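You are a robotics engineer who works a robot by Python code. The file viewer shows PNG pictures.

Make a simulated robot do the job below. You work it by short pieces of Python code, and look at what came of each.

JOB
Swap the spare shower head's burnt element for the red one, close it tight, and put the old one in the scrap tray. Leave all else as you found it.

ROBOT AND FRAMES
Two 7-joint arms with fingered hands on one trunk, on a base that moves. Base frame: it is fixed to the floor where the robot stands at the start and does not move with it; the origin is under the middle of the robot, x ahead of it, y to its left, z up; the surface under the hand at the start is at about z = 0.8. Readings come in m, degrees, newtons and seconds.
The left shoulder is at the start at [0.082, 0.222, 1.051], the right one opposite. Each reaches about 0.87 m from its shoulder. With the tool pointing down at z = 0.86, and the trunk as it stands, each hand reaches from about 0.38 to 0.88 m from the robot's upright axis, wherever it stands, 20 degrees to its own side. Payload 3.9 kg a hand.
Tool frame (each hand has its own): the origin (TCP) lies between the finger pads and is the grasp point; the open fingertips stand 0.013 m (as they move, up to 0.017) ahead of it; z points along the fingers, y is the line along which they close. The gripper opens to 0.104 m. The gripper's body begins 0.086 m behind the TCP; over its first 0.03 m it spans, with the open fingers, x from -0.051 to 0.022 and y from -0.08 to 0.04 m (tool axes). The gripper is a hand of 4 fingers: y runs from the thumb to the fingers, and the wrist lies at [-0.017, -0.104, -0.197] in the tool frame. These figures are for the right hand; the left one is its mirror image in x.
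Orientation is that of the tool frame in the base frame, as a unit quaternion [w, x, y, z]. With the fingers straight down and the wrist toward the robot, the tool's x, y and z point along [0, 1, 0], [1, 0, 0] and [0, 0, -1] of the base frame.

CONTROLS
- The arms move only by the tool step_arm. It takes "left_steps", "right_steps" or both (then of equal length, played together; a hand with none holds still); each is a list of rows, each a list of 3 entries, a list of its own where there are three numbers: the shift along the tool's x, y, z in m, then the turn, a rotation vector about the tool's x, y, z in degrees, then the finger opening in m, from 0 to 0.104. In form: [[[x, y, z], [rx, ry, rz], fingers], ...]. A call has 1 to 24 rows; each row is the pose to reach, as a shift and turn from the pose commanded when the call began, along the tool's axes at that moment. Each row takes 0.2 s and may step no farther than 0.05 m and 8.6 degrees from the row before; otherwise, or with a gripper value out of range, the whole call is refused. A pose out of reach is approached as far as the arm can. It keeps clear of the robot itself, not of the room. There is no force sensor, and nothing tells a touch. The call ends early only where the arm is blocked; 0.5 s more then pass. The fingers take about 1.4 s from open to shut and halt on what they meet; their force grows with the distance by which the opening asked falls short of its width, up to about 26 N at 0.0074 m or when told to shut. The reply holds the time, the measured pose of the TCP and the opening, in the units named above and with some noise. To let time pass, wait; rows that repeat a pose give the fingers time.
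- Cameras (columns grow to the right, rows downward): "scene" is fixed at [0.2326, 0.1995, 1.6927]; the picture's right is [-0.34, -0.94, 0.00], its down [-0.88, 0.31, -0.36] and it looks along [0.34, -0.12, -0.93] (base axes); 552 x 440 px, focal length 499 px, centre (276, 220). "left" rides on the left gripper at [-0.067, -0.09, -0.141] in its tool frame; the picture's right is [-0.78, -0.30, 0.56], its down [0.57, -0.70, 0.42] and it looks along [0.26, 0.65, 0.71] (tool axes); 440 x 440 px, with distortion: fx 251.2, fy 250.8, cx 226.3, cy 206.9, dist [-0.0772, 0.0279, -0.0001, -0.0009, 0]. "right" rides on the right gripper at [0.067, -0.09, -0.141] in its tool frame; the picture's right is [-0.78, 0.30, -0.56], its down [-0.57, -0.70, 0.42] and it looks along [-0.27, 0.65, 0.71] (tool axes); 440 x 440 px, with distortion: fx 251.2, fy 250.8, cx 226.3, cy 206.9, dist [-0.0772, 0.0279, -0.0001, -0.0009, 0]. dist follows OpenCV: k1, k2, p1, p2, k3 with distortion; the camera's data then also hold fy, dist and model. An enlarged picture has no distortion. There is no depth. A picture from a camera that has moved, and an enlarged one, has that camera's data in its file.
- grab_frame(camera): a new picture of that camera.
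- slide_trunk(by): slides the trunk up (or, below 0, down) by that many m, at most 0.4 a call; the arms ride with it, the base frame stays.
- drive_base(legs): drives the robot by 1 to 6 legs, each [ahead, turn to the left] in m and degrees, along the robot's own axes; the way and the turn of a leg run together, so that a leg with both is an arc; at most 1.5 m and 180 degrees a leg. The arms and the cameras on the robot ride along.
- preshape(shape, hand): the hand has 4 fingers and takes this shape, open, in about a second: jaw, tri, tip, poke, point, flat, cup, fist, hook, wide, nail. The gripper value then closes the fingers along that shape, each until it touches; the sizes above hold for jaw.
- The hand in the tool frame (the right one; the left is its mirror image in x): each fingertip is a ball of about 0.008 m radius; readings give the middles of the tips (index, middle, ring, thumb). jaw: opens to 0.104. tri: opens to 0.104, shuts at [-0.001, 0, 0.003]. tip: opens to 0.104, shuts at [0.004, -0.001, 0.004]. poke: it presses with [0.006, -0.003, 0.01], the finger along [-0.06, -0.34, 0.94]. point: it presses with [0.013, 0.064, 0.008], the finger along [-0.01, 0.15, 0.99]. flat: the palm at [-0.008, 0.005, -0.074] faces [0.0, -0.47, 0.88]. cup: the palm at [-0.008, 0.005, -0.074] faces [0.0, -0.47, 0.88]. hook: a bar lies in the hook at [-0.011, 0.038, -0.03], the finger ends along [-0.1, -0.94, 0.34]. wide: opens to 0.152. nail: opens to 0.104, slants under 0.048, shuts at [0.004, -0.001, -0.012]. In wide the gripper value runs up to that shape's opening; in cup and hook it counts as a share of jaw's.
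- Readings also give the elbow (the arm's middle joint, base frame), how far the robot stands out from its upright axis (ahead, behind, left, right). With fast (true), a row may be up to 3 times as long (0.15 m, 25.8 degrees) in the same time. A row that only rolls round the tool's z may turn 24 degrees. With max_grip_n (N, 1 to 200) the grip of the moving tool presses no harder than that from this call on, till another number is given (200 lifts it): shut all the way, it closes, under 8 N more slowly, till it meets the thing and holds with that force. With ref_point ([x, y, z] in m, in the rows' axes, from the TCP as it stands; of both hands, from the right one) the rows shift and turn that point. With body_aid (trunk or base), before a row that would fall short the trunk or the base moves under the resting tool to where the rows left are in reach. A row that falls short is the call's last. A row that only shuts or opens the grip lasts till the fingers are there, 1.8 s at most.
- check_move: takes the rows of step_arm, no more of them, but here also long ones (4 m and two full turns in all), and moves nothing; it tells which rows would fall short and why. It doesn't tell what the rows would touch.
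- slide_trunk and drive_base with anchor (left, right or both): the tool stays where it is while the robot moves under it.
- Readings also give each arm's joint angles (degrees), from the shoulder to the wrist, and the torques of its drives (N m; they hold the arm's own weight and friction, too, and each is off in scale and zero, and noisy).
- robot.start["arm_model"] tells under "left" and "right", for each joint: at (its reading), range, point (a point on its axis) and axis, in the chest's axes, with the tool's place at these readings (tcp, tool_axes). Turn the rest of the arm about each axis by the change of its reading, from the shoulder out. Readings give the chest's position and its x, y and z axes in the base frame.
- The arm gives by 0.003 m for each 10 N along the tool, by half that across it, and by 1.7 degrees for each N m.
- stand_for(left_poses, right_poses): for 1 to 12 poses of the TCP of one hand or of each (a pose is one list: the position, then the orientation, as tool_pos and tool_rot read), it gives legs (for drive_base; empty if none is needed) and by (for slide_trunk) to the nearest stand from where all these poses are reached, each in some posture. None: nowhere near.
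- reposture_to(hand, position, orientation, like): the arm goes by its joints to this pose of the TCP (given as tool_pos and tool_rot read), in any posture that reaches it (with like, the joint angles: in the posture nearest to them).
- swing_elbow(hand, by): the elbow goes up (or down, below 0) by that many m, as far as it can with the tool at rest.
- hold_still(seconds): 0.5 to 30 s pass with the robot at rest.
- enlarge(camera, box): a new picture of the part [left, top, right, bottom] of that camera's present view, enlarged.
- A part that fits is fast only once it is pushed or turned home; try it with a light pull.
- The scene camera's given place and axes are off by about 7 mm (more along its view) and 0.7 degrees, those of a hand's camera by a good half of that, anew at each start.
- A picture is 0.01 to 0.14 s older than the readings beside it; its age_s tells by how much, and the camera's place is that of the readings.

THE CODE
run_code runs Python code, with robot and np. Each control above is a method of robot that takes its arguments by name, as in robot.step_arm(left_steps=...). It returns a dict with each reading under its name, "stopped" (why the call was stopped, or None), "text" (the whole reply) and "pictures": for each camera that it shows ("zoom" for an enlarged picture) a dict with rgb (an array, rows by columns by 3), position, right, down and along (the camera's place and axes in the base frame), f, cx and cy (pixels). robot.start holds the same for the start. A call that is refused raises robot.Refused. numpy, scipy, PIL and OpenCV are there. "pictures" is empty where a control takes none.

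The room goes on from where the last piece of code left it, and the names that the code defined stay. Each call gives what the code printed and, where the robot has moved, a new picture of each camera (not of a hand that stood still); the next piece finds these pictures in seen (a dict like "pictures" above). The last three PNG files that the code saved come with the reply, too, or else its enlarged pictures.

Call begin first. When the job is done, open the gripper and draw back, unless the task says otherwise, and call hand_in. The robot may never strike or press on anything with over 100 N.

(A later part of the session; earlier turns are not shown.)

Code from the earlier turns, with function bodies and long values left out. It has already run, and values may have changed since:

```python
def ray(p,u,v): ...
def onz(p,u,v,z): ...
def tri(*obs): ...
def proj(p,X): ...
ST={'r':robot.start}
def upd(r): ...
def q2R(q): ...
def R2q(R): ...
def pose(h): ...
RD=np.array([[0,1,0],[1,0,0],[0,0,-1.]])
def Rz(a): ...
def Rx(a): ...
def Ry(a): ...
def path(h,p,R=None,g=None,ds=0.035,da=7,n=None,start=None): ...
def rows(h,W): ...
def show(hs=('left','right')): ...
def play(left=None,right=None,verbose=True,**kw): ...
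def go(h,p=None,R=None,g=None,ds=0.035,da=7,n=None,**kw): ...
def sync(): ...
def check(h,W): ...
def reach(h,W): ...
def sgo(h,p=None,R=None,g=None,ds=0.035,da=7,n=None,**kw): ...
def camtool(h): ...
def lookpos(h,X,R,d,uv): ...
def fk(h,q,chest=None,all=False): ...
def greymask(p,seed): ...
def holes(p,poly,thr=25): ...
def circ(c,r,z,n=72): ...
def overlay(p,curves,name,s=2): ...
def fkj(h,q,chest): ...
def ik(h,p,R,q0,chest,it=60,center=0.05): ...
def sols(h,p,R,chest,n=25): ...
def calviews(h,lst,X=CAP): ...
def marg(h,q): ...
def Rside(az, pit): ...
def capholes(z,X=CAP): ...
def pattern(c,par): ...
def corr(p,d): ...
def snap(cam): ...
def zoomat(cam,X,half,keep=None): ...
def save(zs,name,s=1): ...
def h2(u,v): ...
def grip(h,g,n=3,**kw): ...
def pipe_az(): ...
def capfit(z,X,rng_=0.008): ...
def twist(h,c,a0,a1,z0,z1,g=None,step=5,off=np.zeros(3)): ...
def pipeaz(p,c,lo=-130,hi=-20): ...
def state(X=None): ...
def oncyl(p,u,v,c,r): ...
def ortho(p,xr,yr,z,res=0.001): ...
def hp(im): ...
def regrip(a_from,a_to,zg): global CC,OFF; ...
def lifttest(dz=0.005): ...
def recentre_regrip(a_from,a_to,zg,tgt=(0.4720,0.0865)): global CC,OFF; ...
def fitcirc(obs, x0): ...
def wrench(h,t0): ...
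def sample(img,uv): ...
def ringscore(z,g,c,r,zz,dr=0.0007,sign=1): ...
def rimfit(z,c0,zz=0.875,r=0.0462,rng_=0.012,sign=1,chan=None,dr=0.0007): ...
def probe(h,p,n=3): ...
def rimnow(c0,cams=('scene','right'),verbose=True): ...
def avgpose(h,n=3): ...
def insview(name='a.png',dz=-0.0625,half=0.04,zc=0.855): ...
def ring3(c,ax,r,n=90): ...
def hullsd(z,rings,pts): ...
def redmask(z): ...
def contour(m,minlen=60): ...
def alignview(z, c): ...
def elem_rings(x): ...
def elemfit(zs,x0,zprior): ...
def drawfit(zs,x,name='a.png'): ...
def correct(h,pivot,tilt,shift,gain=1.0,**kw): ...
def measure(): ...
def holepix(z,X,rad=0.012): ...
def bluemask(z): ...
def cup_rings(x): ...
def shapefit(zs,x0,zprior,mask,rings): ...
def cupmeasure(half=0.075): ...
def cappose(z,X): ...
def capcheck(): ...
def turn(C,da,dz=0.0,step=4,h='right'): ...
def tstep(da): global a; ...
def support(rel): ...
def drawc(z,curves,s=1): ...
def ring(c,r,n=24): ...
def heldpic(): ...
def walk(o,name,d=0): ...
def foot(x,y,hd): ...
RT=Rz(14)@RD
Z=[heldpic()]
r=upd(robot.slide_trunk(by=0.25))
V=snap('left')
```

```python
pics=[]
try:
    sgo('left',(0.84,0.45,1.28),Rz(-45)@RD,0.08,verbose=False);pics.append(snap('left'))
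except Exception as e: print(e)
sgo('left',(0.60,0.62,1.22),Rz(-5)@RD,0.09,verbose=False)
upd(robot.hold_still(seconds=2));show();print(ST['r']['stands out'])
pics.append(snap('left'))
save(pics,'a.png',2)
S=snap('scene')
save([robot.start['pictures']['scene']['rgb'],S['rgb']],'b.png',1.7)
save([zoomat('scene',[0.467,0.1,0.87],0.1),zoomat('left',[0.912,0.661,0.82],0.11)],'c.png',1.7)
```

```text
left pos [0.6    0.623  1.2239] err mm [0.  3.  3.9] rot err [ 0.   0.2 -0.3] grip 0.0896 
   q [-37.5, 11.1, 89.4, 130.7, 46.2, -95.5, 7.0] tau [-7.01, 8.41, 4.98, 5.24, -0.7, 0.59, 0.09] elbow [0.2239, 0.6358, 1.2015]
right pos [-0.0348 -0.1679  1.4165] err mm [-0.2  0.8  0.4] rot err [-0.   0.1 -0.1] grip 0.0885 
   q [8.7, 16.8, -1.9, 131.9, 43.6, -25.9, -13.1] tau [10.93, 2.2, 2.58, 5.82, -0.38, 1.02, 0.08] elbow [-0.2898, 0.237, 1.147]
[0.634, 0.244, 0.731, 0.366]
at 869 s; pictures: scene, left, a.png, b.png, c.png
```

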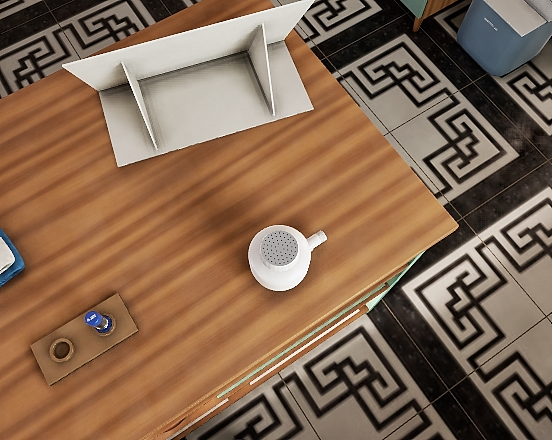

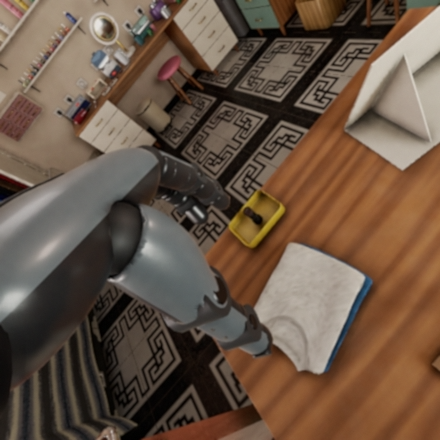

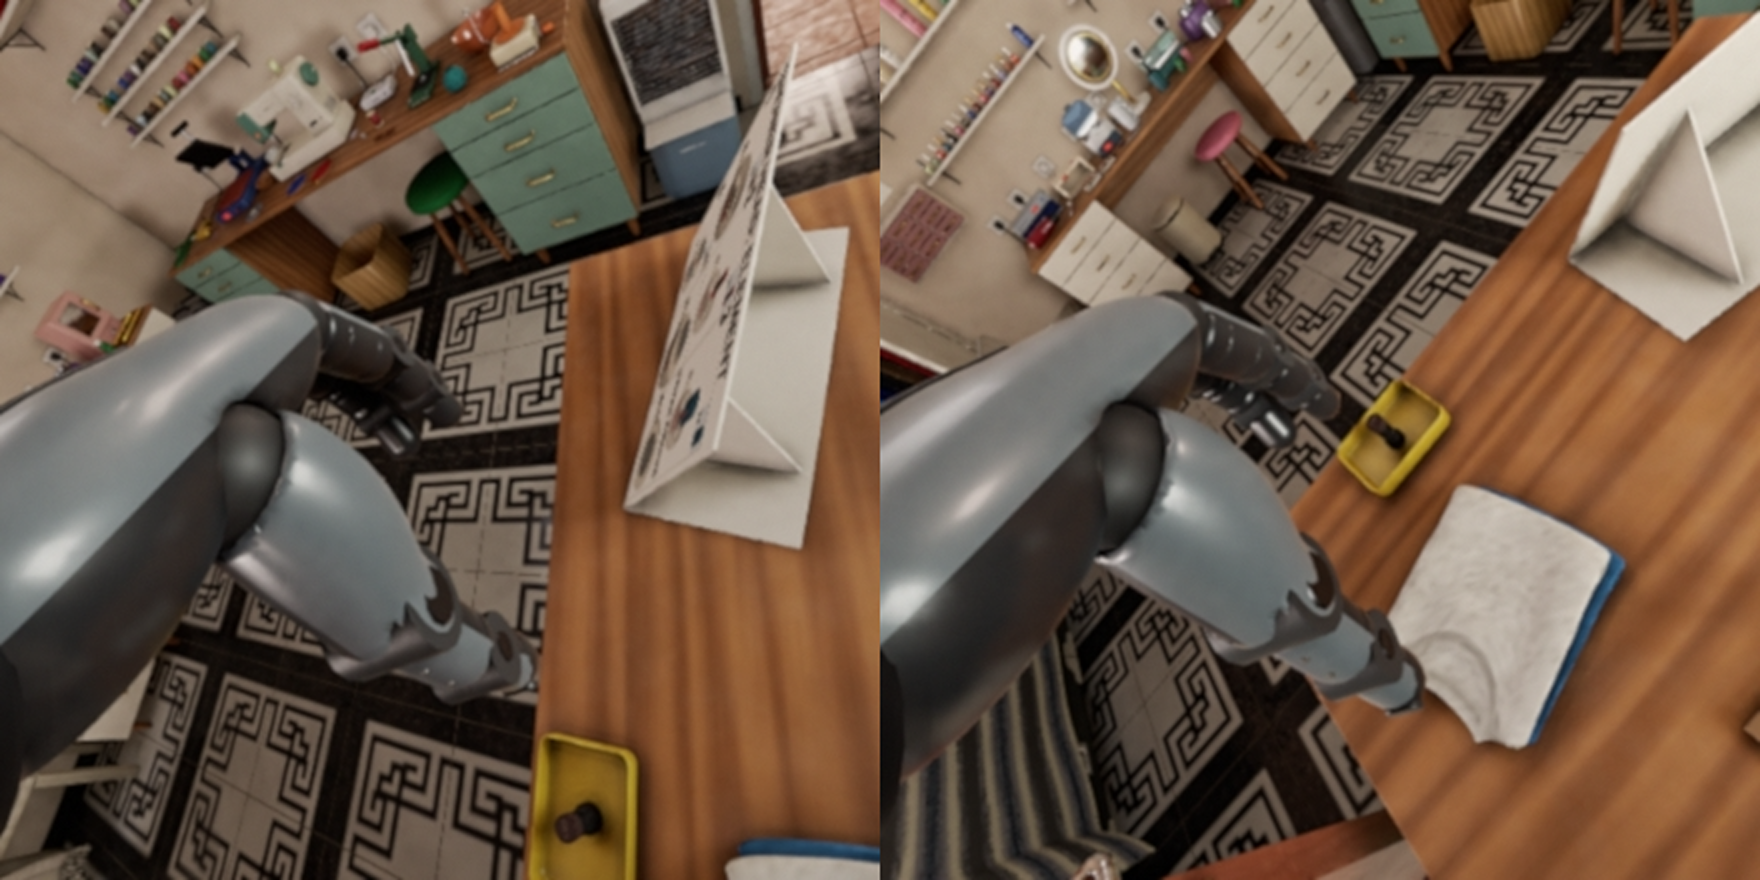

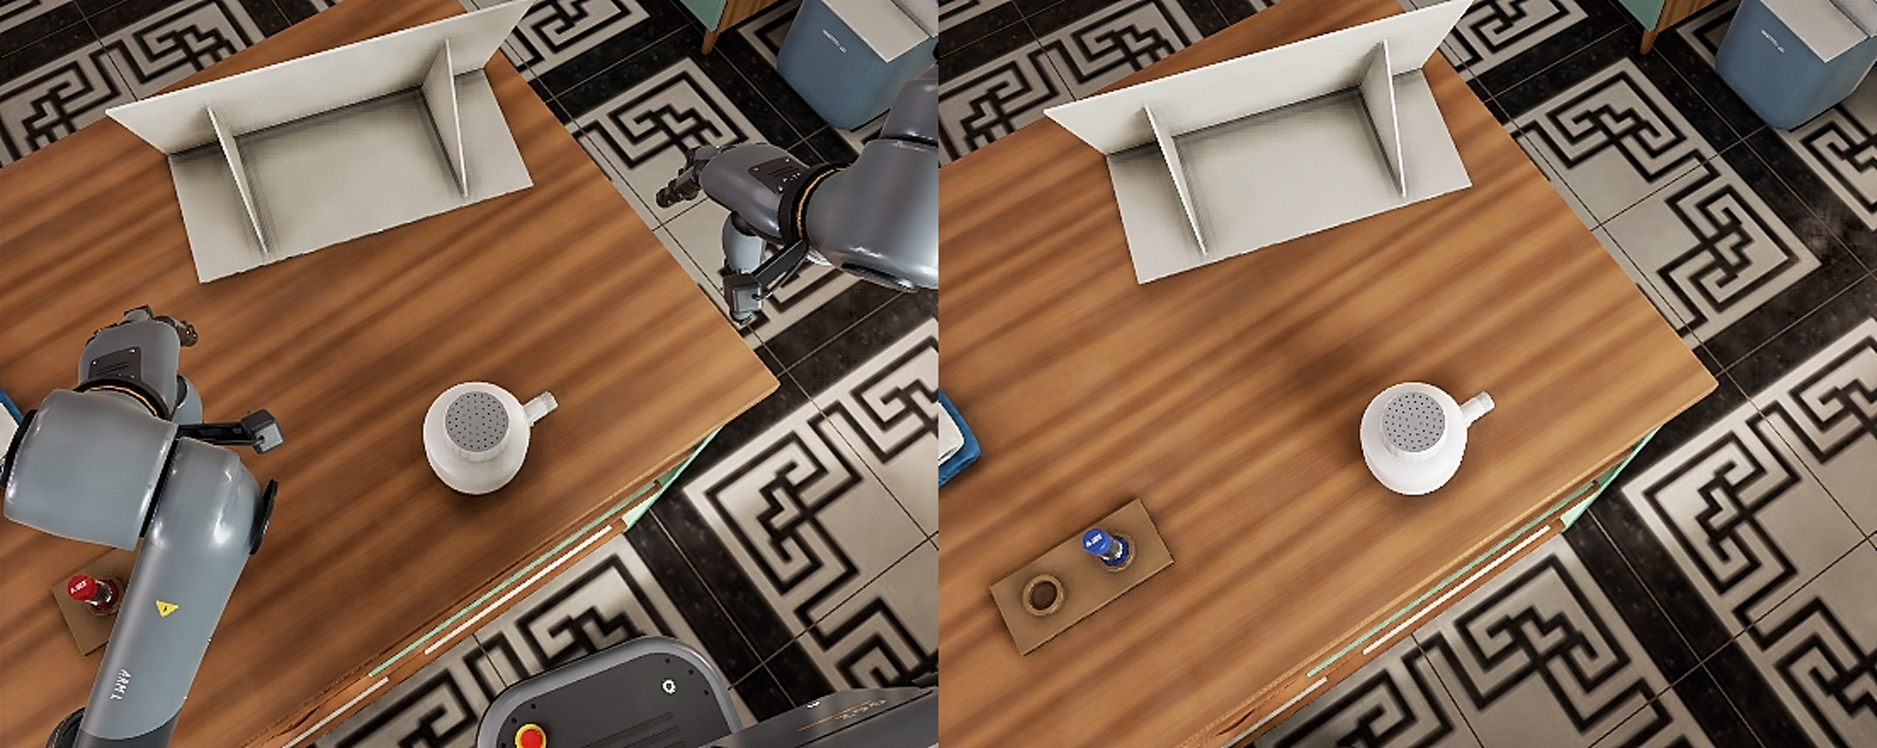

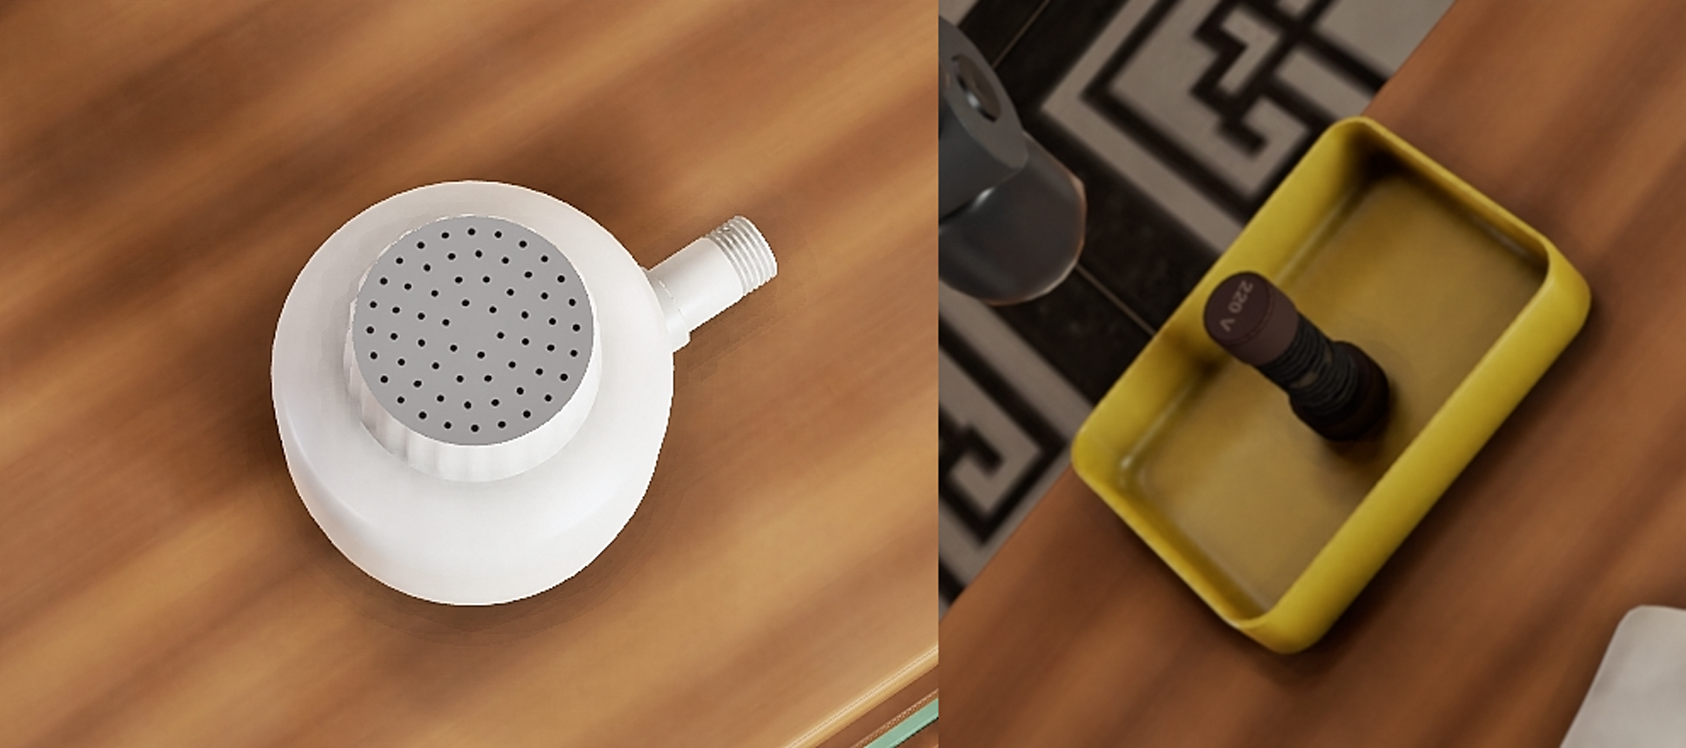

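Request:
hand_in()

```text
Handed in.
```

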